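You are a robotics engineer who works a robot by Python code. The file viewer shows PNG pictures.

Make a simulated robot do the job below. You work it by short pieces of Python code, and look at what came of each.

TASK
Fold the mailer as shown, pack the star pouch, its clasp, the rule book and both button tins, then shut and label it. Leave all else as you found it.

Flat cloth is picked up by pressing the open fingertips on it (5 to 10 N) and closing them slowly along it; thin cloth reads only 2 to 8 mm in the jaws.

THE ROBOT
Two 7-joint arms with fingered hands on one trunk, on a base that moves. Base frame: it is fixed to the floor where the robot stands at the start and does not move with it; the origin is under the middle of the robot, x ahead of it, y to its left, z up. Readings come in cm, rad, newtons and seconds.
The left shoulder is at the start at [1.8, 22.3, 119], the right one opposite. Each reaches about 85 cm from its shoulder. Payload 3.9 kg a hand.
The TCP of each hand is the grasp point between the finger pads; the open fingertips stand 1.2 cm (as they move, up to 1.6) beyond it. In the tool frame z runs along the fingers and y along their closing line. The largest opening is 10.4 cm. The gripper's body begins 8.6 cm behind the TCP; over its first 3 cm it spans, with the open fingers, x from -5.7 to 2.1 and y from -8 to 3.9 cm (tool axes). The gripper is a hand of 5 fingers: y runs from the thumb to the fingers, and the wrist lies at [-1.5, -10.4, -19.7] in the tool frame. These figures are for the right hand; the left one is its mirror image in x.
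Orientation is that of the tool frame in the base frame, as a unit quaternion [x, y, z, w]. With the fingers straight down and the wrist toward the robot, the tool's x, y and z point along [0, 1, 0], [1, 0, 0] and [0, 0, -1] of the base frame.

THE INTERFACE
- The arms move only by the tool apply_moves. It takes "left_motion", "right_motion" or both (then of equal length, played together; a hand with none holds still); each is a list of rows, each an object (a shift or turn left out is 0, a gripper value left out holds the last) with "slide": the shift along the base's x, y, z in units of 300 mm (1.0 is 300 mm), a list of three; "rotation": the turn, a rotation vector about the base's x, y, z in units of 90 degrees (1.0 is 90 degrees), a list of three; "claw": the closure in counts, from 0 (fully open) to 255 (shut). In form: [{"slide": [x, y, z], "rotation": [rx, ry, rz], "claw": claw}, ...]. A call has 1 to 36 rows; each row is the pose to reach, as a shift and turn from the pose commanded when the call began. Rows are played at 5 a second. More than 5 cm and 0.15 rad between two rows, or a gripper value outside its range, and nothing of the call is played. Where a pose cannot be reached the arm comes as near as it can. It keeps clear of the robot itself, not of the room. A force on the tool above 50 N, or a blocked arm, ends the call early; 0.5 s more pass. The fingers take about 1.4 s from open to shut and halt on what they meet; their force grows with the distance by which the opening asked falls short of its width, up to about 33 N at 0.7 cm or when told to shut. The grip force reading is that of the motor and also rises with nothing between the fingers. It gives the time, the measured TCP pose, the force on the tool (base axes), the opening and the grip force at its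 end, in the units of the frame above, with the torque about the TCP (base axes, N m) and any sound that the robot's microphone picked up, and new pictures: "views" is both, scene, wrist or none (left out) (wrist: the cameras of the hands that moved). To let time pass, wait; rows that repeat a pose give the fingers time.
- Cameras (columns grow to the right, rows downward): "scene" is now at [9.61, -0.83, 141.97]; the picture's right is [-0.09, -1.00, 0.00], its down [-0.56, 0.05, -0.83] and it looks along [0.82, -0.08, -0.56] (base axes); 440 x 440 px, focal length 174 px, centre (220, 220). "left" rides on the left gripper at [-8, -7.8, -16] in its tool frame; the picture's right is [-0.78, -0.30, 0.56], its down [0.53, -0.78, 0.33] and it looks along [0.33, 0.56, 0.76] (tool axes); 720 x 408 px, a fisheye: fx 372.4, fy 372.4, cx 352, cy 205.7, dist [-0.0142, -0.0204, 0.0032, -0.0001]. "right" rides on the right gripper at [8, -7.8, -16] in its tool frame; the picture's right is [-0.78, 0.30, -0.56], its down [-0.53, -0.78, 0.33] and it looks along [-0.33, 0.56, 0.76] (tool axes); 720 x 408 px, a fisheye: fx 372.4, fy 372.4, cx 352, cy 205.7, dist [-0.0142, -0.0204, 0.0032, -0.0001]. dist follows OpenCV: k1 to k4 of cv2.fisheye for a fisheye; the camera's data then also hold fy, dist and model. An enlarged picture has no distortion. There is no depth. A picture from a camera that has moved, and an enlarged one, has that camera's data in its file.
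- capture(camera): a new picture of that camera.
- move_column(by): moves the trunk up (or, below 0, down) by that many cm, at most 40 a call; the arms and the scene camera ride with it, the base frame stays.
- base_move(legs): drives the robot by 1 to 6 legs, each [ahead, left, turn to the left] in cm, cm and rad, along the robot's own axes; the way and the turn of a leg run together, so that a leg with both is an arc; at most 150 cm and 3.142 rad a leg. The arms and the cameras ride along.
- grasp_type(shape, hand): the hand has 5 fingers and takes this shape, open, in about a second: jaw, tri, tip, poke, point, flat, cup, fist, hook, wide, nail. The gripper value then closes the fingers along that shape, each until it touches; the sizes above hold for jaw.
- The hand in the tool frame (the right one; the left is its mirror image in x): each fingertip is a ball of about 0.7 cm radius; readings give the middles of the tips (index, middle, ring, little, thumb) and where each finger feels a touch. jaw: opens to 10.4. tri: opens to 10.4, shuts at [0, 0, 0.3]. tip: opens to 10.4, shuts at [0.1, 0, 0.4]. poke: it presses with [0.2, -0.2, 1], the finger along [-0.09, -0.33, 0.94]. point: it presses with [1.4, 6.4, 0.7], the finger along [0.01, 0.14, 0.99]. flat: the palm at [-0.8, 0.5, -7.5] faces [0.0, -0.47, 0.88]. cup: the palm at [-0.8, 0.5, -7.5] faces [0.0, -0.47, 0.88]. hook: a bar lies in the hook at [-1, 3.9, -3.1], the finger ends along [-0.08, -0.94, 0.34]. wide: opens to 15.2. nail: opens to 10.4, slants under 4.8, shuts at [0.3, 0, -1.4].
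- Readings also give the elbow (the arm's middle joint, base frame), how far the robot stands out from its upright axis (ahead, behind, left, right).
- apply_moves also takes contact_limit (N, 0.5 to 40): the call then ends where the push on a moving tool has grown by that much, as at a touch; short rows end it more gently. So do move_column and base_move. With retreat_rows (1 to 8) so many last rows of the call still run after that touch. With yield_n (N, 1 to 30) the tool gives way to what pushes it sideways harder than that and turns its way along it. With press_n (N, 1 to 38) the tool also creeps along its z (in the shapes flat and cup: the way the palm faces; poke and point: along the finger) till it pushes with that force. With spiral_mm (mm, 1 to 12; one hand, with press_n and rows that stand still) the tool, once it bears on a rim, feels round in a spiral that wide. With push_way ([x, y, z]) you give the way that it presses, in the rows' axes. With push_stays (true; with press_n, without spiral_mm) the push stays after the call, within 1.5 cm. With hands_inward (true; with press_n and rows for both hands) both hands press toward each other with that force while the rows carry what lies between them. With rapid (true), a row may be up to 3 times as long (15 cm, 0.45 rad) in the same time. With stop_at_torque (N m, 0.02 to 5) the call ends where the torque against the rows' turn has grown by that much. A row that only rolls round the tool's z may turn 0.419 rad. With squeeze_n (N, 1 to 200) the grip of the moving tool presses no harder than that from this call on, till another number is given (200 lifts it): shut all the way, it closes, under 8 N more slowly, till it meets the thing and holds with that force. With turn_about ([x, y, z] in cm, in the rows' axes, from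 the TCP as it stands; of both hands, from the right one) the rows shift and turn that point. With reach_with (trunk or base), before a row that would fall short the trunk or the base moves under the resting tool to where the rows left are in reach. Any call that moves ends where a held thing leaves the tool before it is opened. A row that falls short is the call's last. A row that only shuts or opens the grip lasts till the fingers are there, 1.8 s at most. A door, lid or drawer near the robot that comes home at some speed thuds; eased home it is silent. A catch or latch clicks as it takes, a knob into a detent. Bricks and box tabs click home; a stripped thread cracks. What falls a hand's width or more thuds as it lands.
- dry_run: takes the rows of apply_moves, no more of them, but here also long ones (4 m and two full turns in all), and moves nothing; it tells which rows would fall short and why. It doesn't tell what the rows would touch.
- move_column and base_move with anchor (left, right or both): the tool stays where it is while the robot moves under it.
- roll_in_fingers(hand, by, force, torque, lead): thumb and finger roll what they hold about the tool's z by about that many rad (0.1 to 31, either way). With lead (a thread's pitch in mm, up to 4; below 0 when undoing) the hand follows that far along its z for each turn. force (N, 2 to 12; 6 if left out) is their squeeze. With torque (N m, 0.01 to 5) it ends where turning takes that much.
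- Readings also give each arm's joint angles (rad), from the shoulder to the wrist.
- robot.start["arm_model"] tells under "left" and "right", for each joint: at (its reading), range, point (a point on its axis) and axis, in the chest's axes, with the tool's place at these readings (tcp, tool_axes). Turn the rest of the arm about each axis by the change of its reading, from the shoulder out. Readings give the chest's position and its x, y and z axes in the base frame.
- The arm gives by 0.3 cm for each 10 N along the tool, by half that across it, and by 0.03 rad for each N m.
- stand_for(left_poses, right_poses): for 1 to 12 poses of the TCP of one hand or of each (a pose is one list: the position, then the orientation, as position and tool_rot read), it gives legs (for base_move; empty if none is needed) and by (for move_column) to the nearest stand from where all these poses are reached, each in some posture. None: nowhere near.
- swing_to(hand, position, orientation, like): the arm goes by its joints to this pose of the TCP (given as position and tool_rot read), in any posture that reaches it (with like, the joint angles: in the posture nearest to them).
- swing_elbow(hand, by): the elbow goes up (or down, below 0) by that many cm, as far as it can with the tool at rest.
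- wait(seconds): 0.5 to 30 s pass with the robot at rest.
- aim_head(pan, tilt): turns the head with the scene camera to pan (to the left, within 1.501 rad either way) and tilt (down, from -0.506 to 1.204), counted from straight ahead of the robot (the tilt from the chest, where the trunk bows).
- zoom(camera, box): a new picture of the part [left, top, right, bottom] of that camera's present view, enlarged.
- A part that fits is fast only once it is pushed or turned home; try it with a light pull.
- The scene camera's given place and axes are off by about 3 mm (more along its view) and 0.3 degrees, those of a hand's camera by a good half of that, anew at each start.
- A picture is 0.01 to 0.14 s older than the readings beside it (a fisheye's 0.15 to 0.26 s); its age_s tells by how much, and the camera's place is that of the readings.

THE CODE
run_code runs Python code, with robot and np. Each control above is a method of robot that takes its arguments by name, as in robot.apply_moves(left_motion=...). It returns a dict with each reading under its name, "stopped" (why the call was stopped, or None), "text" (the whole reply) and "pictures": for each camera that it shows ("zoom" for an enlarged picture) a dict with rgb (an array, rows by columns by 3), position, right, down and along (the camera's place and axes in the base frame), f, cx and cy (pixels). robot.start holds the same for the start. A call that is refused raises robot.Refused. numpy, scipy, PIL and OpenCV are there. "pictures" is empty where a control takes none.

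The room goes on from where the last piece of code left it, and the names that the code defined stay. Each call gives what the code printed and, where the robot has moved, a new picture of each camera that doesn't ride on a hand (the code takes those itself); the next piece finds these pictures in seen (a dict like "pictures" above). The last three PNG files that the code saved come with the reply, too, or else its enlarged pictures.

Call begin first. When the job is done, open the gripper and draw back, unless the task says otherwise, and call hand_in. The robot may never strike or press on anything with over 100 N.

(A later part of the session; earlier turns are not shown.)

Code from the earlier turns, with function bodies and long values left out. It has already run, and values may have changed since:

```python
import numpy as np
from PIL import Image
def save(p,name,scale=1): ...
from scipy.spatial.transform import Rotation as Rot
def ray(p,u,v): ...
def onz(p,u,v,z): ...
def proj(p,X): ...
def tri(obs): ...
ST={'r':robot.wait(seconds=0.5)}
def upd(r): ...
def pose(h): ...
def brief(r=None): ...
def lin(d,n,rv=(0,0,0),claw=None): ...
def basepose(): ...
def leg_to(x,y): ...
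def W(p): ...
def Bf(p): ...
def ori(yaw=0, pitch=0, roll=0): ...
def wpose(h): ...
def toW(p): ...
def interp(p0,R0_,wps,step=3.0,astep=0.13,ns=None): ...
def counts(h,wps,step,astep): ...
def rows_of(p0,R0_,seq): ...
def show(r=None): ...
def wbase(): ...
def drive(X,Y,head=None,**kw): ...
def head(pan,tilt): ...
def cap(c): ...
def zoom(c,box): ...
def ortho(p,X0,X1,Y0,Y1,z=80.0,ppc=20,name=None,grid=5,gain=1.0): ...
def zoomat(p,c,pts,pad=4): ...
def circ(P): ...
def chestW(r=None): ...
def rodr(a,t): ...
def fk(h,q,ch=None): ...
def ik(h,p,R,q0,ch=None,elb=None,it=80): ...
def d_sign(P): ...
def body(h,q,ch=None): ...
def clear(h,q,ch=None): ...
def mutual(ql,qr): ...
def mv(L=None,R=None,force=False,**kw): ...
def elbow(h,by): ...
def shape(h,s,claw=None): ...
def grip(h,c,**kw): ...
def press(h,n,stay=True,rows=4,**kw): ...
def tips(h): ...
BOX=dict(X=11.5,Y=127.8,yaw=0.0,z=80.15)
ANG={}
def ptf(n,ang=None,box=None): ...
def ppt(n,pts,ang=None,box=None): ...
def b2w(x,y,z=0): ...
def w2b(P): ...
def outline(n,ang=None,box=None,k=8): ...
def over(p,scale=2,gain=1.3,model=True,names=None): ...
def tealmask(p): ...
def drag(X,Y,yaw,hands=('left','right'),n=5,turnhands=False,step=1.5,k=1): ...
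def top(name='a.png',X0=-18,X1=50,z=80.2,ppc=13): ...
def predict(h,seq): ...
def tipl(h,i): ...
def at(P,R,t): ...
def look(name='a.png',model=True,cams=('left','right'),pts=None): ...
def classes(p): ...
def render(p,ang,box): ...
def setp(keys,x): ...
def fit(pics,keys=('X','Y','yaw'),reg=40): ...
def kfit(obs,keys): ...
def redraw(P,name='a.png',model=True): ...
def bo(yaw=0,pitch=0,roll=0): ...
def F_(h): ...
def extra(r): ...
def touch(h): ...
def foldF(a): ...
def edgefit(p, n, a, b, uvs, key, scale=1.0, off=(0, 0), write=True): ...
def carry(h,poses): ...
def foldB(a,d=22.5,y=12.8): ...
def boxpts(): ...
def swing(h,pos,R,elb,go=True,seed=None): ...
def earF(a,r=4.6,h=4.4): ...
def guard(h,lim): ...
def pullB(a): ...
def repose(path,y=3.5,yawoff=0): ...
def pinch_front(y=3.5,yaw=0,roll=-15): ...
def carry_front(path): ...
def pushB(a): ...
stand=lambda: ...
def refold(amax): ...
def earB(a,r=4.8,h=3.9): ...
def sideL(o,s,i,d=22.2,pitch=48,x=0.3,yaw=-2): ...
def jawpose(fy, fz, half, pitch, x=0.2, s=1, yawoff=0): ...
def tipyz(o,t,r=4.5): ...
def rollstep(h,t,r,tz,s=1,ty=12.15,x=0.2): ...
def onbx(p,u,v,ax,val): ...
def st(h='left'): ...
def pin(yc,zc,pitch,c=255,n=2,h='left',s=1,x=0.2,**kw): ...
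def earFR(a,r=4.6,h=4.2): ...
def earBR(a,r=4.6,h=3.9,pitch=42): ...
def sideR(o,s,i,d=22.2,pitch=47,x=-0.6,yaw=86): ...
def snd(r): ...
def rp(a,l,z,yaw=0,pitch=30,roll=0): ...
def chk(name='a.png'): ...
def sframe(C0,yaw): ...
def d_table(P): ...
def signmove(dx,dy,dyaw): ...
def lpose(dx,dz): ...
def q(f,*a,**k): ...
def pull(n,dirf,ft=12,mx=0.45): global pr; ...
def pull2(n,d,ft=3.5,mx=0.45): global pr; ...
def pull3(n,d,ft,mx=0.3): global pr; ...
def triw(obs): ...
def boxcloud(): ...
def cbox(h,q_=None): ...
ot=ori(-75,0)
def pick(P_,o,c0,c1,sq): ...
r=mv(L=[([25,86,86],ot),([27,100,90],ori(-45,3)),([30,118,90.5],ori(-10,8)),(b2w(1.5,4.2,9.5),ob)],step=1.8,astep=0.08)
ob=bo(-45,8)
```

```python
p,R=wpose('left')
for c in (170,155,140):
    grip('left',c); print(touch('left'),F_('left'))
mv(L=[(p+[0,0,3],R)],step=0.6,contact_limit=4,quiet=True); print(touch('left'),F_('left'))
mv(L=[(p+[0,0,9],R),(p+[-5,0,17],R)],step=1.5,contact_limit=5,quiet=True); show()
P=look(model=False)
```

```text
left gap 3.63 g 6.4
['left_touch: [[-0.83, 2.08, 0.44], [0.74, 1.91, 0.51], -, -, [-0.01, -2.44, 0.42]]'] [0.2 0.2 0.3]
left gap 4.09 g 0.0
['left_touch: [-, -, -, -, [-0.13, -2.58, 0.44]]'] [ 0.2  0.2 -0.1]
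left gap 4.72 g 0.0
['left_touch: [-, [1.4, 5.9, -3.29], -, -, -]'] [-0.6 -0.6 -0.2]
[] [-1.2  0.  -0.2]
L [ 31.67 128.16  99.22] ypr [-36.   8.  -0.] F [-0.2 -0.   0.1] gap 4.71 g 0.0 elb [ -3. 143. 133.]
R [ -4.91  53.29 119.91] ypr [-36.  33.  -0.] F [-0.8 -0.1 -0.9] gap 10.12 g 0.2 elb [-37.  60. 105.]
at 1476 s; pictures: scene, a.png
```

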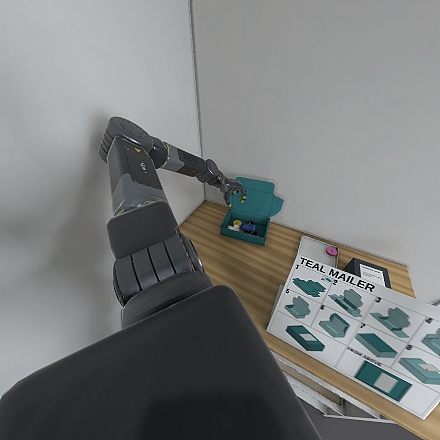

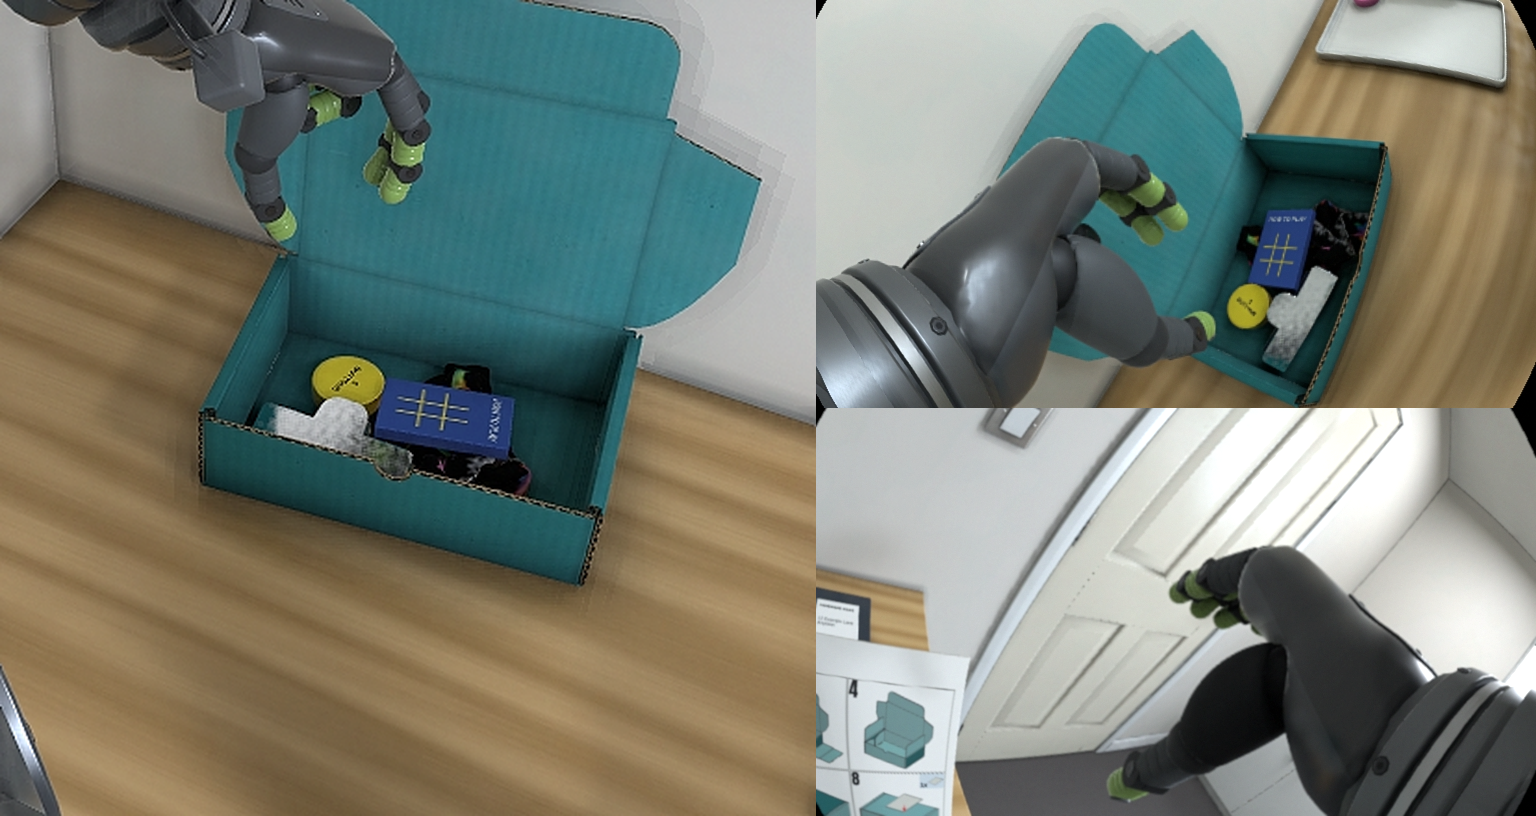

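```python
q(fit,[P['scene'],P['left']],('X','Y','yaw')); print(BOX)
for yaw,pit in ((-10,10),(-20,15),(-15,20),(-30,15)):
    o=ori(yaw,pit)
    print(yaw,pit)
    mv(L=[([28,112,102],ori(-30,15)),([34,92,98],o),([39.9,80.4,90],o),([39.9,80.4,81.5],o)],dry=True)
```

```text
{'X': 34.80322155760674, 'Y': 122.46867731000499, 'yaw': 7.6444896622748315, 'z': 80.15}
-10 10
pred left (-0.3, 'hand-bwall') err 38.4 elb [  9. 118. 137.] [-1.13  2.55 -0.14  1.22  2.84  0.44 -0.17]
mutual (31.6, 'Lupper-Rupper')
left hand would fall short: row 22, 23 (row 22: the arm is stretched; short by 1.9 cm and 0.0 rad; the last pose is in reach with the trunk moved by -15.0 cm; with reach_with the robot looks for a place from which the rows are in reach)
left fingertips at the last pose, as now bent (base frame): [[88.7, -12.9, 81.5], [90.5, -12.7, 81.5], [91.2, -7.7, 86.7], [92.3, -7.3, 87.2], [88.5, -6.7, 80.5]]
-20 15
pred left (-0.3, 'hand-bwall') err 45.1 elb [  9. 117. 138.] [-1.13  2.55  0.75  1.49  2.84  1.03 -0.99]
mutual (28.6, 'Lcam-Rcam')
left hand would fall short: row 23 (row 23: the arm is stretched; short by 1.1 cm and 0.0 rad; the last pose is in reach with the trunk moved by -15.0 cm; with reach_with the robot looks for a place from which the rows are in reach)
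left fingertips at the last pose, as now bent (base frame): [[88.1, -12.8, 81.7], [89.9, -12.9, 81.8], [91.5, -7.7, 86.5], [92.7, -7.4, 87.0], [89.0, -6.8, 80.2]]
-15 20
pred left (5.6, 'cam-sign') err 47.1 elb [  9. 117. 138.] [-1.13  2.55  0.75  1.52  2.84  1.18 -0.9 ]
mutual (27.9, 'Lcam-Rcam')
left hand would fall short: row 23 (row 23: the arm is stretched; short by 0.7 cm and 0.0 rad; the last pose is in reach with the trunk moved by -10.0 cm; with reach_with the robot looks for a place from which the rows are in reach)
left fingertips at the last pose, as now bent (base frame): [[88.4, -12.8, 82.0], [90.2, -12.8, 82.1], [91.3, -7.0, 86.3], [92.5, -6.6, 86.8], [88.8, -6.9, 80.0]]
-30 15
pred left (-1.5, 'hand-bwall') err 36.4 elb [  9. 117. 137.] [-1.13  2.55  0.25  1.13  2.84  0.47 -0.44]
mutual (31.6, 'Lupper-Rupper')
left hand would fall short: row 23 (row 23: the arm is stretched; short by 1.3 cm and 0.0 rad; the last pose is in reach with the trunk moved by -15.0 cm; with reach_with the robot looks for a place from which the rows are in reach)
left fingertips at the last pose, as now bent (base frame): [[87.6, -12.6, 81.7], [89.4, -13.0, 81.8], [91.8, -8.1, 86.5], [93.1, -8.1, 87.0], [89.6, -6.8, 80.2]]
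at 1476 s; pictures: scene
```

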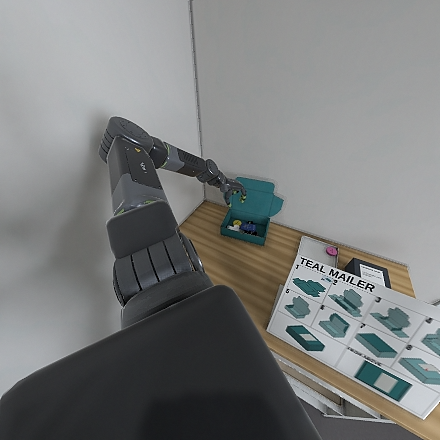

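```python
print({k:v for k,v in ST['r'].items() if 'chest' in k or 'joint' in k})
mv(L=[([26,120,103],ori(-34,12)),([28,106,103],ori(-28,16)),([34,92,99],ori(-20,18))],step=2.5,dry=True)
```

```text
{'left_joint angles': [0.113, 1.813, -0.759, 1.482, 2.745, -0.312, -1.025], 'right_joint angles': [0.709, 0.363, -0.265, 2.217, 0.164, -1.623, 0.426], "left joints allow a turn about the tool's z of": [1.571, -0.873], 'chest position': [82.17, 70.67, 127.07], 'chest axes': [[-0.2651, -0.9642, -0.0008], [0.9642, -0.2651, -0.0018], [0.0015, -0.0012, 1.0]]}
pred left (7.1, 'upper-lwall') err 9.2 elb [  9. 118. 138.] [-1.07  2.55  0.    1.64  2.84  0.57 -0.25]
mutual (31.6, 'Lupper-Rupper')
every row is in reach
left fingertips at the last pose, as now bent (base frame): [[97.0, -3.2, 99.4], [98.8, -3.3, 99.4], [100.4, 2.1, 103.9], [101.6, 2.4, 104.4], [97.9, 2.7, 97.6]]
at 1476 s; pictures: scene
```

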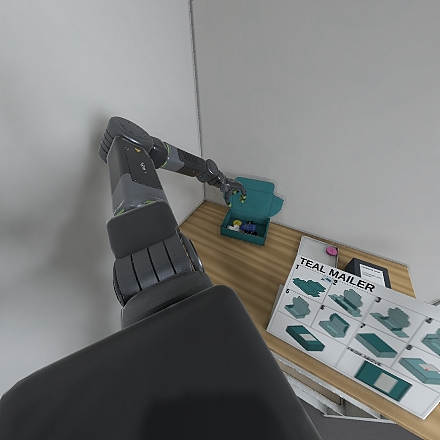

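```python
mv(L=[([26,122,103],ori(-34,12))],step=2.5,quiet=True)
elbow('left',-10)
mv(L=[([28,106,103],ori(-28,16)),([34,92,99],ori(-20,18))],step=2.5,dry=True)
```

```text
L [ 25.81 121.9  102.77] ypr [-34.  12.   0.] F [ 0.9  0.6 -0.1] gap 4.71 g 0.0 elb [ -6. 142. 139.]
R [ -4.92  53.3  119.92] ypr [-36.  33.  -0.] F [0.9 0.4 0.3] gap 10.12 g 0.0 elb [-37.  59. 105.]
  > left hand out of reach, approached as far as the arm can: row 1
(7.3, 'upper-lwall') [0.195, 2.011, -0.867, 1.901, 2.667, 0.005, -0.805]
pred left (7.7, 'cam-sign') err 9.4 elb [  9. 118. 138.] [-1.07  2.55 -0.    1.64  2.84  0.57 -0.24]
mutual (31.6, 'Lupper-Rupper')
left hand would fall short: row 9, 10, 11, 12, 13, 14 (row 9: joint 2, 5 at its end (1 is at the shoulder); short by 1.9 cm and 0.017 rad; another posture of the arm reaches the last pose; with reach_with the robot looks for a place from which the rows are in reach)
left fingertips at the last pose, as now bent (base frame): [[97.2, -3.4, 99.6], [99.0, -3.5, 99.7], [100.6, 1.9, 104.1], [101.8, 2.2, 104.6], [98.1, 2.5, 97.8]]
at 1478 s; pictures: scene
```

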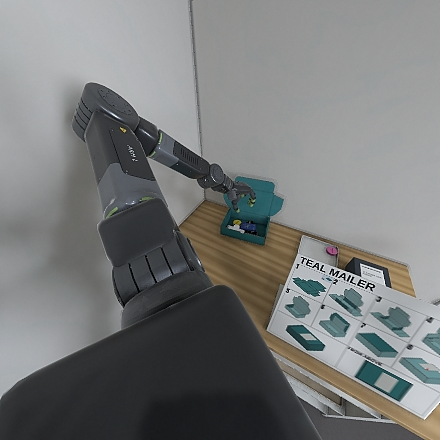

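```python
c,C=chestW(); print(np.round(c,1))
seeds=[[0.9,0.36,-0.37,1.75,0.43,-1.8,0.42],[-0.3,1.0,-1.0,1.0,1.5,-1,0],[0.1,1.5,-1,1,2.3,-0.6,-0.8]]
for dz in (0,-5,-10):
  for yaw,pit in ((-15,20),(-30,20),(-15,28)):
    for elb in ([5,105,115],[5,115,125],[0,100,135]):
        best=None
        for s in seeds:
            qq,e,a,PP=ik('left',np.array([39.9,80.4,81.6]),ori(yaw,pit),s,ch=(c+[0,0,dz],C),elb=elb,it=120)
            t=(round(e+a/3,1),clear('left',qq,(c+[0,0,dz],C)),np.round(PP[3]).tolist(),np.round(qq,2).tolist())
            if best is None or t[0]<best[0]: best=t
        print(dz,yaw,pit,best)
```

```text
[-38.4 101.3 126.9]
0 -15 20 (np.float64(0.7), (-4.0, 'fore-sign'), [2.0, 101.0, 111.0], [1.0, 0.02, 0.04, 0.14, -1.04, -0.31, 1.17])
0 -15 20 (np.float64(0.7), (-3.6, 'fore-sign'), [2.0, 102.0, 112.0], [1.13, 0.08, -2.41, 0.17, 0.94, -0.33, 1.66])
0 -15 20 (np.float64(0.7), (-4.0, 'fore-sign'), [1.0, 101.0, 111.0], [0.99, 0.03, 0.01, 0.16, -0.99, -0.32, 1.16])
0 -30 20 (np.float64(0.4), (-2.4, 'fore-sign'), [3.0, 103.0, 111.0], [1.01, 0.12, -0.47, 0.13, 0.34, -0.13, 0.19])
0 -30 20 (np.float64(0.4), (-2.4, 'fore-sign'), [3.0, 103.0, 111.0], [1.07, 0.15, -1.64, 0.13, 0.96, -0.09, 0.72])
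0 -30 20 (np.float64(0.4), (-2.4, 'fore-sign'), [3.0, 103.0, 111.0], [1.06, 0.15, -1.42, 0.13, 0.84, -0.1, 0.62])
0 -15 28 (np.float64(0.3), (-4.1, 'fore-sign'), [1.0, 101.0, 110.0], [0.98, 0.06, -0.69, 0.13, -0.97, -0.35, 1.82])
0 -15 28 (np.float64(0.3), (-4.1, 'fore-sign'), [1.0, 101.0, 110.0], [1.0, 0.07, -1.1, 0.13, -0.61, -0.37, 1.88])
0 -15 28 (np.float64(0.3), (-4.1, 'fore-sign'), [1.0, 101.0, 110.0], [0.99, 0.07, -0.95, 0.13, -0.75, -0.36, 1.85])
-5 -15 20 (np.float64(0.0), (-0.5, 'fore-sign'), [6.0, 104.0, 114.0], [1.36, 0.21, -2.45, 0.58, 0.77, -0.47, 1.88])
-5 -15 20 (np.float64(0.0), (-0.5, 'fore-sign'), [6.0, 104.0, 113.0], [1.34, 0.23, -2.35, 0.58, 0.71, -0.49, 1.83])
-5 -15 20 (np.float64(0.0), (-0.5, 'fore-sign'), [6.0, 103.0, 114.0], [1.38, 0.19, -2.55, 0.58, 0.82, -0.45, 1.92])
-5 -30 20 (np.float64(0.0), (1.3, 'fore-sign'), [7.0, 106.0, 114.0], [1.39, 0.27, -2.55, 0.62, 0.38, -0.21, 2.17])
-5 -30 20 (np.float64(0.0), (1.5, 'fore-sign'), [8.0, 106.0, 114.0], [1.37, 0.3, -2.43, 0.62, 0.43, -0.22, 2.01])
-5 -30 20 (np.float64(0.1), (1.3, 'fore-sign'), [7.0, 105.0, 114.0], [1.39, 0.27, -2.55, 0.62, 0.38, -0.21, 2.17])
-5 -15 28 (np.float64(0.0), (-1.3, 'fore-sign'), [6.0, 104.0, 113.0], [1.35, 0.2, -2.53, 0.66, 0.44, -0.58, 2.26])
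-5 -15 28 (np.float64(0.0), (-1.2, 'fore-sign'), [6.0, 105.0, 113.0], [1.32, 0.24, -2.38, 0.66, 0.37, -0.6, 2.18])
-5 -15 28 (np.float64(0.0), (-1.3, 'fore-sign'), [6.0, 103.0, 113.0], [1.36, 0.2, -2.55, 0.66, 0.45, -0.58, 2.27])
-10 -15 20 (np.float64(0.0), (0.6, 'fore-sign'), [8.0, 105.0, 114.0], [1.54, 0.25, -2.55, 0.8, 0.81, -0.52, 1.93])
-10 -15 20 (np.float64(0.0), (0.6, 'fore-sign'), [8.0, 105.0, 114.0], [1.52, 0.27, -2.48, 0.8, 0.78, -0.54, 1.89])
-10 -15 20 (np.float64(0.0), (0.6, 'fore-sign'), [8.0, 105.0, 114.0], [1.54, 0.25, -2.55, 0.8, 0.81, -0.52, 1.93])
-10 -30 20 (np.float64(0.0), (2.5, 'fore-sign'), [9.0, 107.0, 114.0], [1.54, 0.33, -2.55, 0.82, 0.49, -0.27, 2.04])
-10 -30 20 (np.float64(0.0), (2.5, 'fore-sign'), [9.0, 107.0, 114.0], [1.54, 0.34, -2.55, 0.82, 0.49, -0.27, 2.04])
-10 -30 20 (np.float64(0.4), (2.5, 'fore-sign'), [9.0, 107.0, 114.0], [1.55, 0.33, -2.55, 0.82, 0.48, -0.27, 2.05])
-10 -15 28 (np.float64(0.0), (-0.2, 'fore-sign'), [8.0, 105.0, 113.0], [1.51, 0.26, -2.55, 0.87, 0.48, -0.65, 2.23])
-10 -15 28 (np.float64(0.0), (-0.1, 'fore-sign'), [8.0, 105.0, 113.0], [1.5, 0.28, -2.5, 0.87, 0.46, -0.66, 2.2])
-10 -15 28 (np.float64(0.0), (-0.2, 'fore-sign'), [8.0, 105.0, 113.0], [1.51, 0.26, -2.55, 0.87, 0.48, -0.65, 2.23])
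at 1478 s; pictures: none, as the robot has not moved
```

```python
b=np.array([*wbase()[:2],0]); print(wbase())
def chrot(d,dz=0,dxy=(0,0)):
    Q=Rot.from_euler('z',d,degrees=True).as_matrix(); return (b+Q@(c-b)+[dxy[0],dxy[1],dz],Q@C)
for d in (-12,-22,-32):
  for yaw,pit in ((-15,15),(-28,15)):
    for elb in ([5,110,118],[5,118,130]):
        best=None; ch=chrot(d)
        for s in seeds+[ST['r']['left_joint angles']]:
            qq,e,a,PP=ik('left',np.array([39.9,80.4,81.6]),ori(yaw,pit),s,ch=ch,elb=elb,it=120)
            t=(float(round(e+a/3,1)),clear('left',qq,ch),np.round(PP[3]).tolist(),np.round(qq,2).tolist())
            if best is None or t[0]<best[0]: best=t
        print(d,yaw,pit,best)
```

```text
[-35.92  99.52 -35.25]
-12 -15 15 (0.0, (2.9, 'fore-sign'), [10.0, 106.0, 114.0], [1.13, 0.58, -1.78, 0.74, 0.43, -0.61, 1.66])
-12 -15 15 (0.0, (3.6, 'fore-sign'), [11.0, 104.0, 117.0], [1.25, 0.54, -2.13, 0.74, 0.57, -0.55, 1.85])
-12 -28 15 (0.0, (4.5, 'fore-sign'), [11.0, 108.0, 115.0], [1.15, 0.64, -1.85, 0.76, 0.43, -0.37, 1.57])
-12 -28 15 (0.0, (4.9, 'fore-sign'), [11.0, 106.0, 117.0], [1.26, 0.6, -2.18, 0.76, 0.41, -0.33, 1.86])
-22 -15 15 (0.0, (5.0, 'fore-sign'), [13.0, 108.0, 114.0], [0.95, 0.88, -1.49, 1.01, 0.28, -0.73, 1.69])
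-22 -15 15 (0.0, (5.8, 'hand-table'), [14.0, 106.0, 118.0], [1.19, 0.85, -1.99, 1.01, 0.38, -0.68, 1.95])
-22 -28 15 (0.0, (5.4, 'hand-bwall'), [14.0, 110.0, 115.0], [0.94, 0.94, -1.52, 1.02, 0.26, -0.49, 1.59])
-22 -28 15 (0.0, (5.4, 'hand-bwall'), [15.0, 108.0, 118.0], [1.2, 0.91, -2.02, 1.02, 0.22, -0.45, 1.95])
-32 -15 15 (0.0, (5.8, 'hand-table'), [15.0, 110.0, 113.0], [0.52, 1.09, -0.98, 1.2, 0.18, -0.8, 1.67])
-32 -15 15 (0.0, (5.8, 'hand-table'), [17.0, 107.0, 118.0], [0.95, 1.14, -1.68, 1.2, 0.27, -0.75, 1.96])
-32 -28 15 (0.0, (5.4, 'hand-bwall'), [15.0, 112.0, 114.0], [0.44, 1.14, -0.93, 1.19, 0.18, -0.56, 1.54])
-32 -28 15 (0.0, (5.4, 'hand-bwall'), [17.0, 109.0, 118.0], [0.93, 1.19, -1.68, 1.19, 0.12, -0.52, 1.94])
at 1478 s; pictures: none, as the robot has not moved
```

```python
print([ (k,v) for k,v in ST['r'].items() if 'stand' in k or 'out' in k])
swing('left',[22,112,104],ori(-30,22),[0,130,112],go=False,seed=[0.5,1.0,-0.9,1.6,0.2,-1,1.3])
swing('left',[22,112,104],ori(-30,22),[0,135,120],go=False,seed=[0.5,1.3,-1.2,1.6,0.2,-.7,1.7])
```

```text
[('left hand out of reach, approached as far as the arm can', 'row 1'), ('stands out', [58.1, 30.9, 60.5, 40.0])]
swing [ 2.91  2.45 -2.55  2.22  0.73 -1.14  0.16] err 2.2 3 elb [-13. 137. 103.] (-0.1, 'upper-lwall') (31.6, 'Lupper-Rupper') tcp range [ 17. 113. 102.] [ 26. 130. 108.]
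swing [ 2.06  1.85 -2.28  2.22  0.54 -0.65  0.95] err 0.0 0 elb [ -9. 147. 122.] (1.8, 'upper-lwall') (31.6, 'Lupper-Rupper') tcp range [ 18. 112. 100.] [ 26. 122. 104.]
at 1478 s; pictures: none, as the robot has not moved
```

```python
for d in (-5,-10,-15,-20,-25):
    ch=chrot(d); print(d,clear('left',ST['r']['left_joint angles'],ch),clear('right',ST['r']['right_joint angles'],ch),np.round(fk('left',ST['r']['left_joint angles'],ch)[0]))
X,Y,_=wbase()
r=drive(X,Y,-60)
print(ST['r']['stands out'])
swing('left',[33,88,98],ori(-22,18),[8,115,115],go=False,seed=[0.9,1.0,-1.5,1.6,0.2,-.8,1.7])
```

```text
-5 (10.1, 'upper-lwall') (26.1, 'hand-sign') [ 27. 116. 103.]
-10 (13.2, 'upper-lwall') (29.5, 'hand-sign') [ 28. 111. 103.]
-15 (13.6, 'cam-sign') (33.1, 'hand-sign') [ 29. 105. 103.]
-20 (11.7, 'cam-sign') (36.7, 'cam-sign') [ 29.  99. 103.]
-25 (10.8, 'cam-sign') (39.4, 'cam-sign') [ 29.  94. 103.]
base [-36.15  99.39 -60.29]
L [ 29.45  94.11 102.67] ypr [-59.  12.   0.] F [-0.3 -0.4 -0.8] gap 4.71 g 0.1 elb [ 10. 126. 139.]
R [-27.2   44.62 119.86] ypr [-60.  33.  -0.] F [-0.3  0.9  0.1] gap 10.12 g 0.1 elb [-54.  63. 105.]
[58.1, 30.9, 60.5, 40.0]
swing [-0.1   1.12  0.02  1.9   0.28 -1.12  1.13] err 0.0 0 elb [ 10. 124. 113.] (3.4, 'cam-sign') (31.6, 'Lupper-Rupper') tcp range [19. 85. 95.] [ 33.  94. 103.]
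at 1480 s; pictures: scene
```

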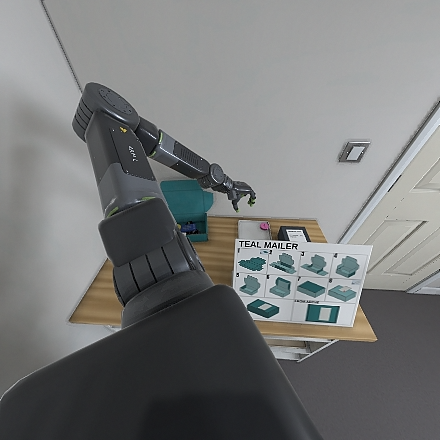

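```python
for pos,el in (([33,98,104],[10,125,125]),([34,96,102],[12,122,128]),([33,100,106],[10,128,120])):
    swing('left',pos,ori(-25,18),el,go=False,seed=[1.2,1.3,-1.8,1.8,0.2,-.8,1.9])
mv(L=[([34,90,98],ori(-25,18)),([39.9,80.4,90],ori(-22,15)),([39.9,80.4,81.6],ori(-22,15))],dry=True)
```

```text
swing [ 1.49  1.88 -1.76  2.05  0.52 -0.8   1.3 ] err 0.0 0 elb [  7. 133. 127.] (9.8, 'cam-sign') (31.6, 'Lupper-Rupper') tcp range [ 25.  94. 100.] [ 33.  99. 104.]
swing [ 0.69  1.81 -1.17  1.99  0.37 -0.72  1.64] err 0.0 0 elb [ 10. 129. 132.] (8.8, 'cam-sign') (31.6, 'Lupper-Rupper') tcp range [25. 94. 98.] [ 34.  98. 103.]
swing [ 2.06  2.03 -2.06  2.07  0.66 -0.95  0.92] err 0.0 0 elb [  5. 135. 120.] (10.9, 'cam-sign') (31.6, 'Lupper-Rupper') tcp range [ 26.  94. 103.] [ 33. 101. 106.]
pred left (2.0, 'hand-bwall') err 23.3 elb [ 13.  97. 137.] [-1.13  2.55 -0.05  1.35  2.84  0.65 -0.17]
mutual (31.6, 'Lupper-Rupper')
left hand would fall short: row 5, 6, 7, 8, 9, 10, 11, 12, 13 (row 5: joint 2, 5 at its end (1 is at the shoulder); short by 0.6 cm and 0.052 rad; another posture of the arm reaches the last pose; with reach_with the robot looks for a place from which the rows are in reach)
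left fingertips at the last pose, as now bent (base frame): [[88.2, -13.0, 82.0], [89.9, -13.1, 82.1], [91.7, -8.0, 86.8], [92.9, -7.8, 87.3], [89.3, -7.0, 80.5]]
at 1480 s; pictures: scene
```

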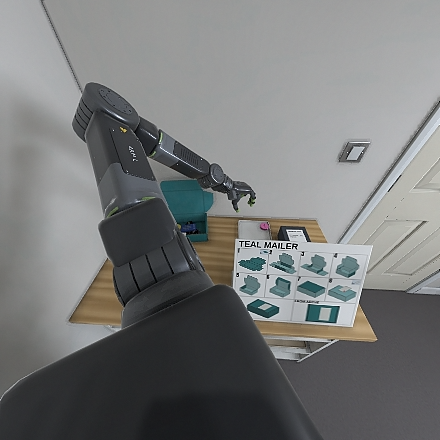

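```python
swing('left',[33,98,104],ori(-25,18),[10,125,125],seed=[1.2,1.3,-1.8,1.8,0.2,-.8,1.9])
mv(L=[([35,88,98],ori(-25,18)),([38.5,82,92],ori(-22,15))],step=2.5,quiet=True); show()
Pl=cap('left'); S=cap('scene')
I=Image.new('RGB',(1500,760)); I.paste(over(Pl,1,1.4,False),(0,0)); 
I.save('a.png')
ortho(Pl,30,48,72,92,81.7,36,'b.png',True,1.4)
```

```text
swing [ 1.49  1.88 -1.76  2.05  0.52 -0.8   1.3 ] err 0.0 0 elb [  7. 133. 127.] (9.8, 'cam-sign') (31.6, 'Lupper-Rupper') tcp range [ 25.  94. 100.] [ 33.  99. 104.]
L [ 33.01  98.   104.05] ypr [-25.  18.  -0.] F [-0.6  0.4  0.2] gap 4.71 g 0.0 elb [  7. 133. 128.]
R [-27.21  44.61 119.85] ypr [-60.  33.  -0.] F [ 0.7 -0.4 -0.6] gap 10.12 g 0.0 elb [-54.  64. 105.]
[1.435, 1.883, -1.724, 2.051, 0.51, -0.784, 1.323]
L [38.56 82.01 92.02] ypr [-22.  15.   0.] F [-0.2  0.2  1.1] gap 4.71 g 0.0 elb [ 16. 114. 124.]
R [-27.17  44.56 119.85] ypr [-60.  33.  -0.] F [-0.4  0.6 -0.1] gap 10.12 g 0.1 elb [-54.  63. 105.]
at 1485 s; pictures: scene, a.png, b.png
```

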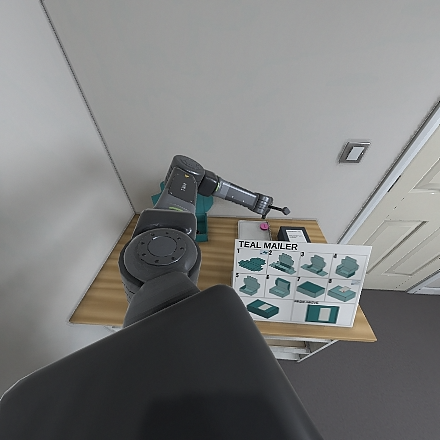

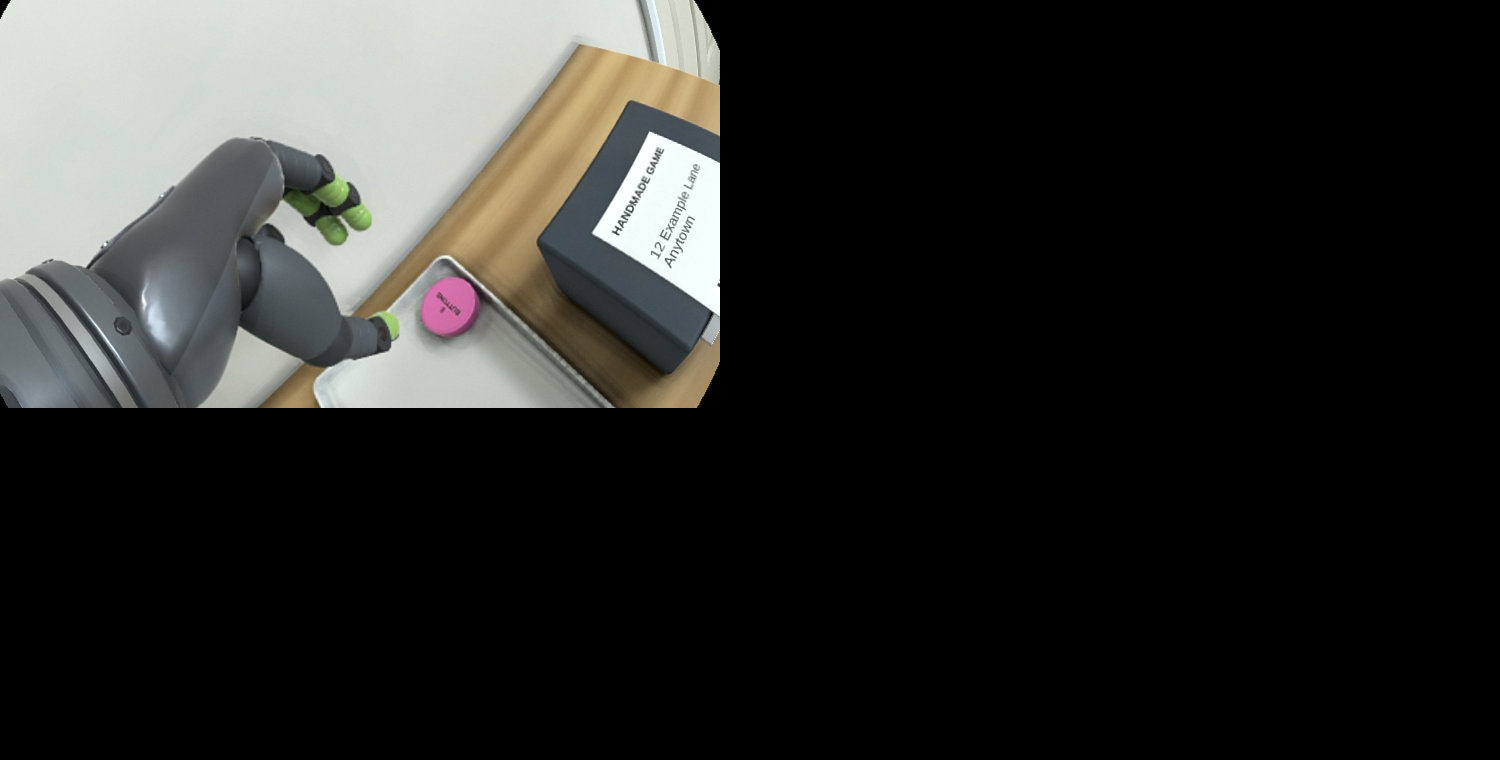

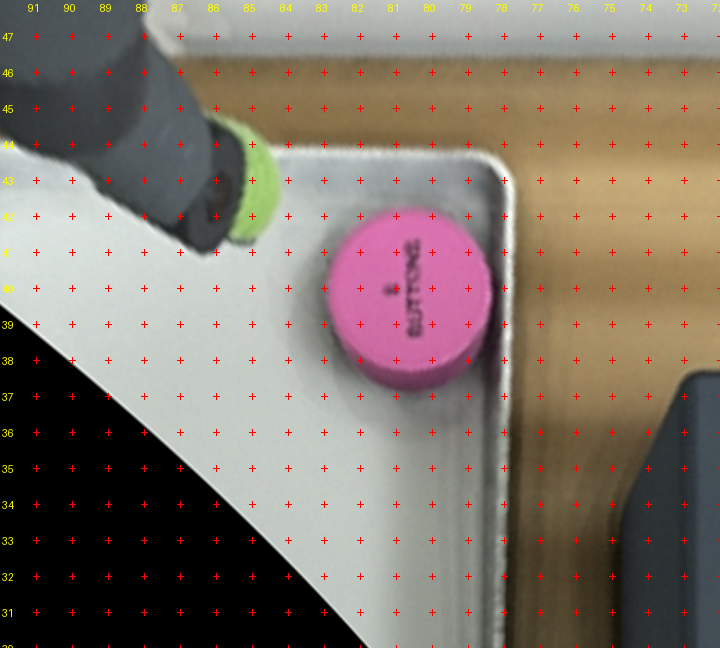

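```python
grip('left',235)
o=ori(-22,8)
mv(L=[([40.2,80.5,84.5],o)],step=1.5,quiet=True); print(np.round(tips('left')[[0,1,4]],1).tolist(),clear('left',ST['r']['left_joint angles']))
mv(L=[([40.2,80.5,82.0],o)],step=0.4,contact_limit=1.5,quiet=True); print(np.round(tips('left')[[0,1,4]],1).tolist(),touch('left'),F_('left'))
p,R=wpose('left')
mv(L=[(p+[-2.8,2.8,0],R)],step=0.5,press_n=2,quiet=True); print(touch('left'),F_('left')); show()
p,R=wpose('left')
mv(L=[(p+[0,0,2],R),(p+[0,0,8],ori(-22,15),140)],step=1.5,quiet=True)
Pl=cap('left'); ortho(Pl,30,48,72,92,81.7,36,'b.png',True,1.4)
```

```text
left gap 0.75 g 0.1
[[41.1, 79.2, 84.1], [41.8, 80.8, 84.0], [39.3, 80.8, 83.8]] (4.5, 'hand-bwall')
  > stopped in row 5 (left hand): the force on the tool changed by as much as was asked; the commanded pose now lies on the row's line, as far along as the tool got
[[40.8, 79.1, 83.0], [41.6, 80.8, 82.9], [39.2, 80.7, 82.8]] [] [0.3 0.6 0.9]
[] [ 0.8  1.7 -0.9]
L [37.24 83.29 82.75] ypr [-22.   8.  -0.] F [ 0.8  1.7 -0.9] gap 0.79 g 0.0 elb [ 16. 111. 120.]
R [-27.16  44.42 119.92] ypr [-60.  33.  -0.] F [-0.3  0.3  0.7] gap 10.12 g 0.0 elb [-54.  63. 105.]
at 1494 s; pictures: scene, b.png
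```

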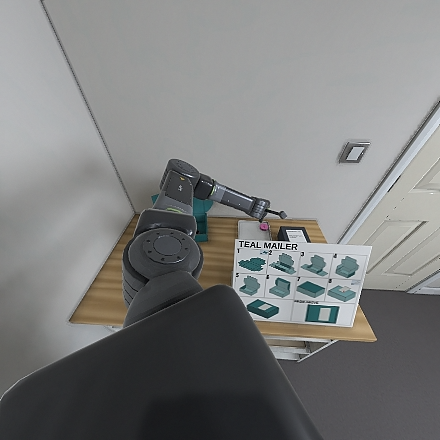

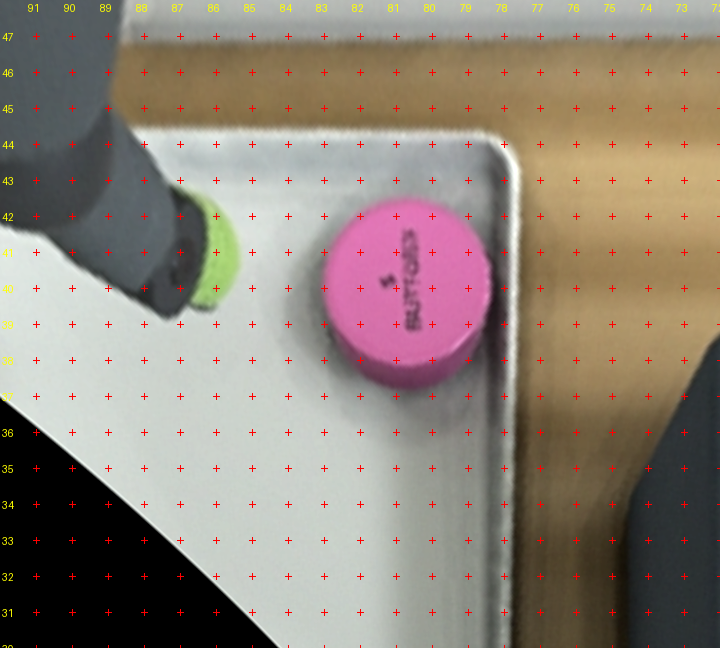

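```python
grip('left',235)
mv(L=[([40.2,80.6,84.5],o),([40.2,80.6,83.0],o)],step=1.5,quiet=True)
r=upd(robot.apply_moves(left_motion=[{}]*10,press_n=3)); print(np.round(tips('left')[[0,1,4]],1).tolist(),touch('left'),F_('left'))
p,R=wpose('left')
if touch('left'):
    mv(L=[(p+[-2.8,2.8,0],R)],step=0.5,press_n=3,quiet=True); print(touch('left'),F_('left')); show()
p,R=wpose('left')
mv(L=[(p+[0,0,2],R),(p+[0,0,8],ori(-22,15),140)],step=1.5,quiet=True)
Pl=cap('left'); ortho(Pl,30,48,72,92,81.8,36,'b.png',True,1.4)
```

```text
left gap 0.9 g 0.1
[[40.8, 79.5, 83.0], [41.5, 81.1, 83.0], [38.9, 81.3, 82.7]] ['left_touch: [-, -, -, -, [-0.32, -1.72, 1.21]]'] [-0.6  0.6  2.4]
['left_touch: [[-1.22, 1.23, 1.17], -, -, -, -]'] [0.5 0.8 1.6]
L [37.46 83.41 82.81] ypr [-22.   8.   0.] F [0.5 0.8 1.6] gap 0.68 g 0.1 elb [ 16. 112. 120.]
R [-27.13  44.58 119.88] ypr [-60.  33.  -0.] F [-0.2 -0.2 -0.5] gap 10.12 g 0.0 elb [-54.  63. 105.]
at 1504 s; pictures: scene, b.png
```

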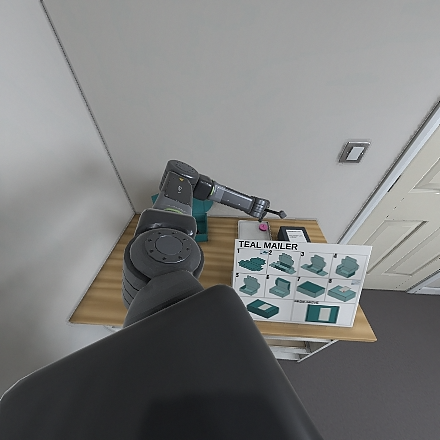

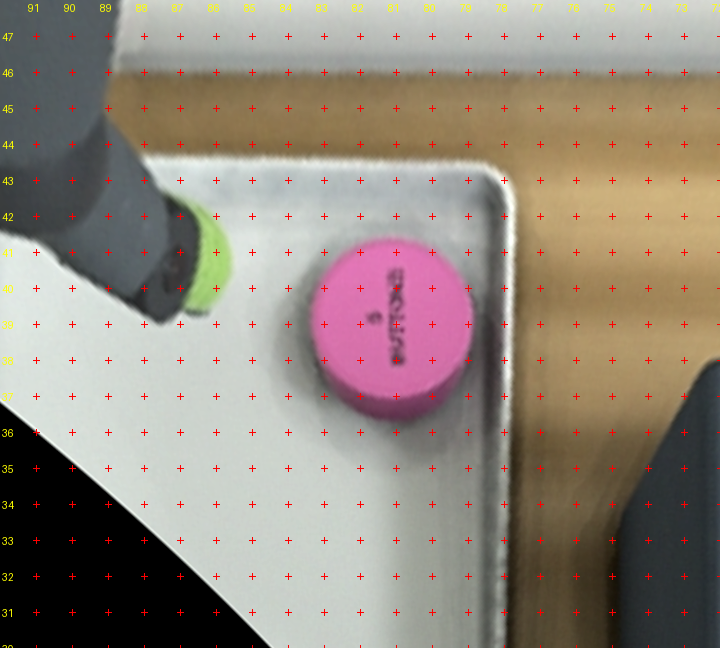

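```python
mv(L=[([38.5,81.8,89],ori(-12,10),120)],step=1.5,quiet=True)
upd(robot.wait(seconds=1.0)); Pl=cap('left'); ortho(Pl,30,48,72,92,81.9,36,'b.png',True,1.4)
print(np.round(tips('left'),1).tolist()); show()
mv(L=[([39.4,81,81.6],ori(-12,8))],dry=True)
```

```text
[[41.6, 80.0, 89.1], [42.1, 81.7, 89.0], [37.4, 84.3, 94.1], [37.3, 85.4, 94.8], [35.2, 82.4, 88.0]]
L [38.47 81.56 88.89] ypr [-12.  10.  -0.] F [ 0.2  0.2 -0.5] gap 5.33 g 0.1 elb [ 16. 111. 121.]
R [-27.11  44.58 119.88] ypr [-60.  33.  -0.] F [-0.   0.2  0.2] gap 10.12 g 0.1 elb [-54.  64. 105.]
pred left (5.5, 'hand-bwall') err 0.0 elb [ 15. 107. 117.] [ 1.11  0.95 -1.77  1.04  0.57 -0.72  1.7 ]
mutual (31.6, 'Lupper-Rupper')
every row is in reach
left fingertips at the last pose, as now bent (base frame): [[89.4, -12.8, 81.7], [91.2, -12.5, 81.7], [92.0, -7.4, 86.9], [93.1, -7.1, 87.6], [89.4, -5.9, 80.8]]
at 1506 s; pictures: scene, b.png
```

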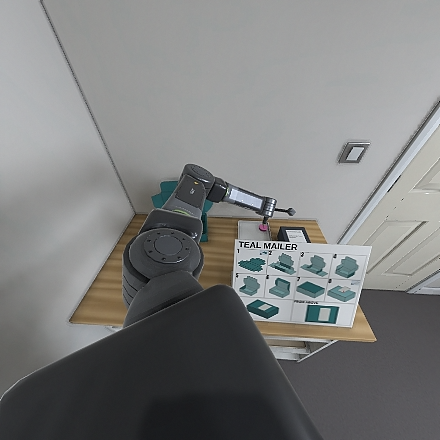

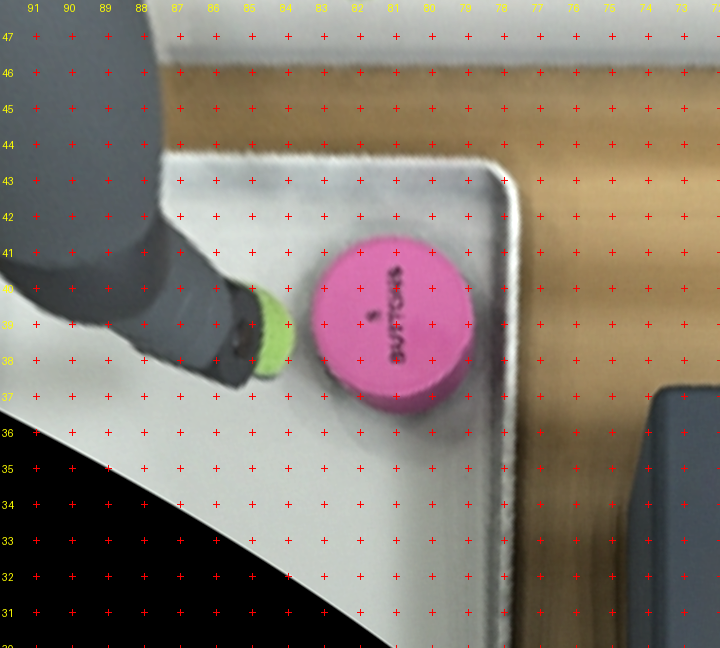

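```python
pick(np.array([39.1,81.1,81.55]),ori(-12,4),112,190,10)
Pl=cap('left'); over(Pl,2,1.4,False).save('a.png'); print(np.round(tips('left'),1).tolist())
```

```text
> stopped in row 4 (left hand): the force on the tool changed by as much as was asked; the commanded pose now lies on the row's line, as far along as the tool got
[[42.5, 79.4, 81.8], [42.8, 81.2, 81.8], [35.4, 81.8, 81.4]] (5.2, 'hand-bwall')
['left_touch: [[-0.77, 1.98, 0.35], [0.71, 2.02, 0.38], -, -, [-0.04, -2.29, 0.44]]'] 3.75 [-0.5  0.5  0.2]
['left_touch: [[-0.83, 2.01, 0.43], [0.67, 1.99, 0.42], -, -, [0.0, -2.37, 0.4]]'] 3.66 9.9 [ 0.1  0.1 -0.2]
['left_touch: [[-0.81, 1.94, 0.54], [0.65, 1.95, 0.38], -, -, [-0.03, -2.34, 0.44]]'] 3.67 9.8 [ 0.2  0.7 -0.5]
[[41.4, 79.9, 83.1], [41.8, 81.5, 83.0], [38.6, 83.9, 89.8], [38.8, 85.0, 90.3], [36.4, 81.7, 82.8]]
at 1513 s; pictures: scene, a.png
```

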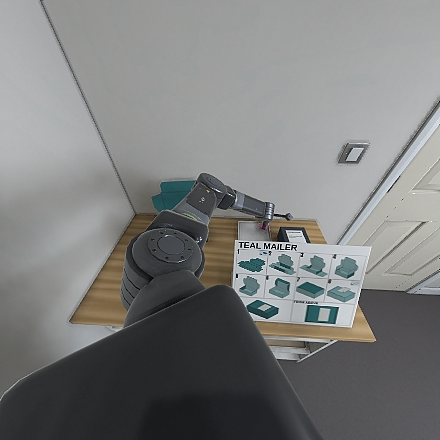

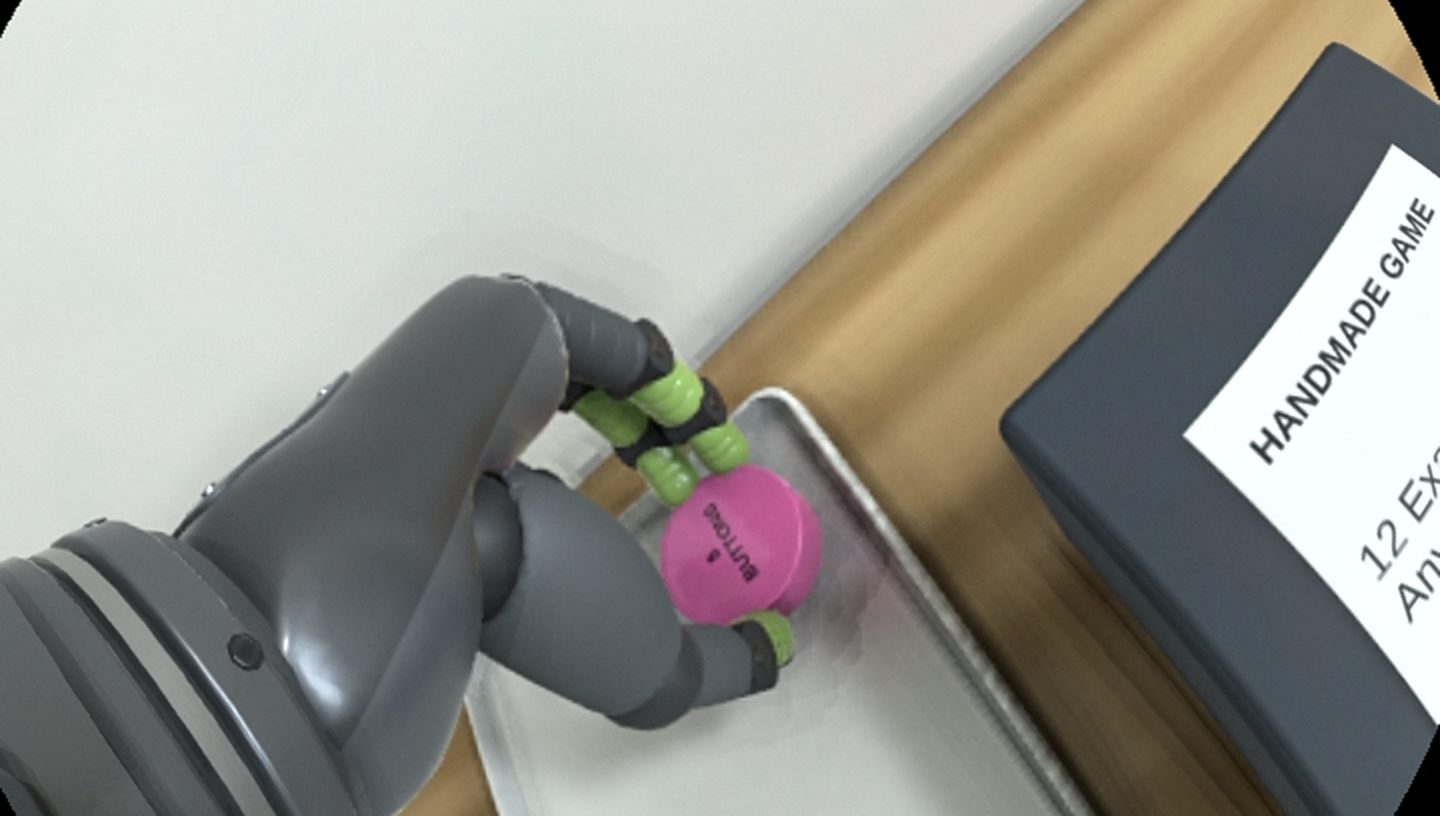

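```python
path=[([38,83,85],ori(-15,6)),([32,97,86],ori(-25,8)),([31,103,91],ori(-30,8)),(b2w(1,-7,11),bo(-45,8))]
mv(L=path,dry=True)
mv(L=path[:2],step=1.5,quiet=True); print(touch('left')); show()
mv(L=path[2:],step=1.5,quiet=True); print(touch('left')); show(); print(cbox('left'))
head(1.4,0.75); P=look(model=True)
```

```text
pred left (6.5, 'hand-bwall') err 0.0 elb [  7. 133. 130.] [ 1.2   1.91 -2.01  1.49  0.03  0.12  1.68]
mutual (31.6, 'Lupper-Rupper')
every row is in reach
left fingertips at the last pose, as now bent (base frame): [[119.8, 2.8, 91.2], [121.5, 2.3, 91.2], [124.3, 5.5, 97.7], [125.4, 5.4, 98.2], [122.2, 7.6, 90.5]]
['left_touch: [[-0.79, 1.95, 0.54], [0.74, 2.05, 0.37], -, -, [0.02, -2.27, 0.37]]']
L [32.   97.22 86.09] ypr [-25.   8.   0.] F [-0.3  0.3  0. ] gap 3.66 g 9.7 elb [ 13. 124. 126.]
R [-27.15  44.57 119.92] ypr [-61.  33.   0.] F [ 0.1  0.8 -0.3] gap 10.12 g 0.0 elb [-54.  63. 105.]
['left_touch: [[-0.78, 2.04, 0.54], [0.63, 1.98, 0.5], -, -, [-0.02, -2.3, 0.37]]']
L [ 36.81 115.64  91.09] ypr [-37.   8.  -0.] F [ 0.9 -0.1 -0.2] gap 3.66 g 9.7 elb [  6. 134. 130.]
R [-27.15  44.7  119.94] ypr [-61.  33.   0.] F [ 0.7 -0.5  0.8] gap 10.12 g 0.1 elb [-54.  64. 105.]
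(2.9, 'hand')
at 1522 s; pictures: scene, a.png
```

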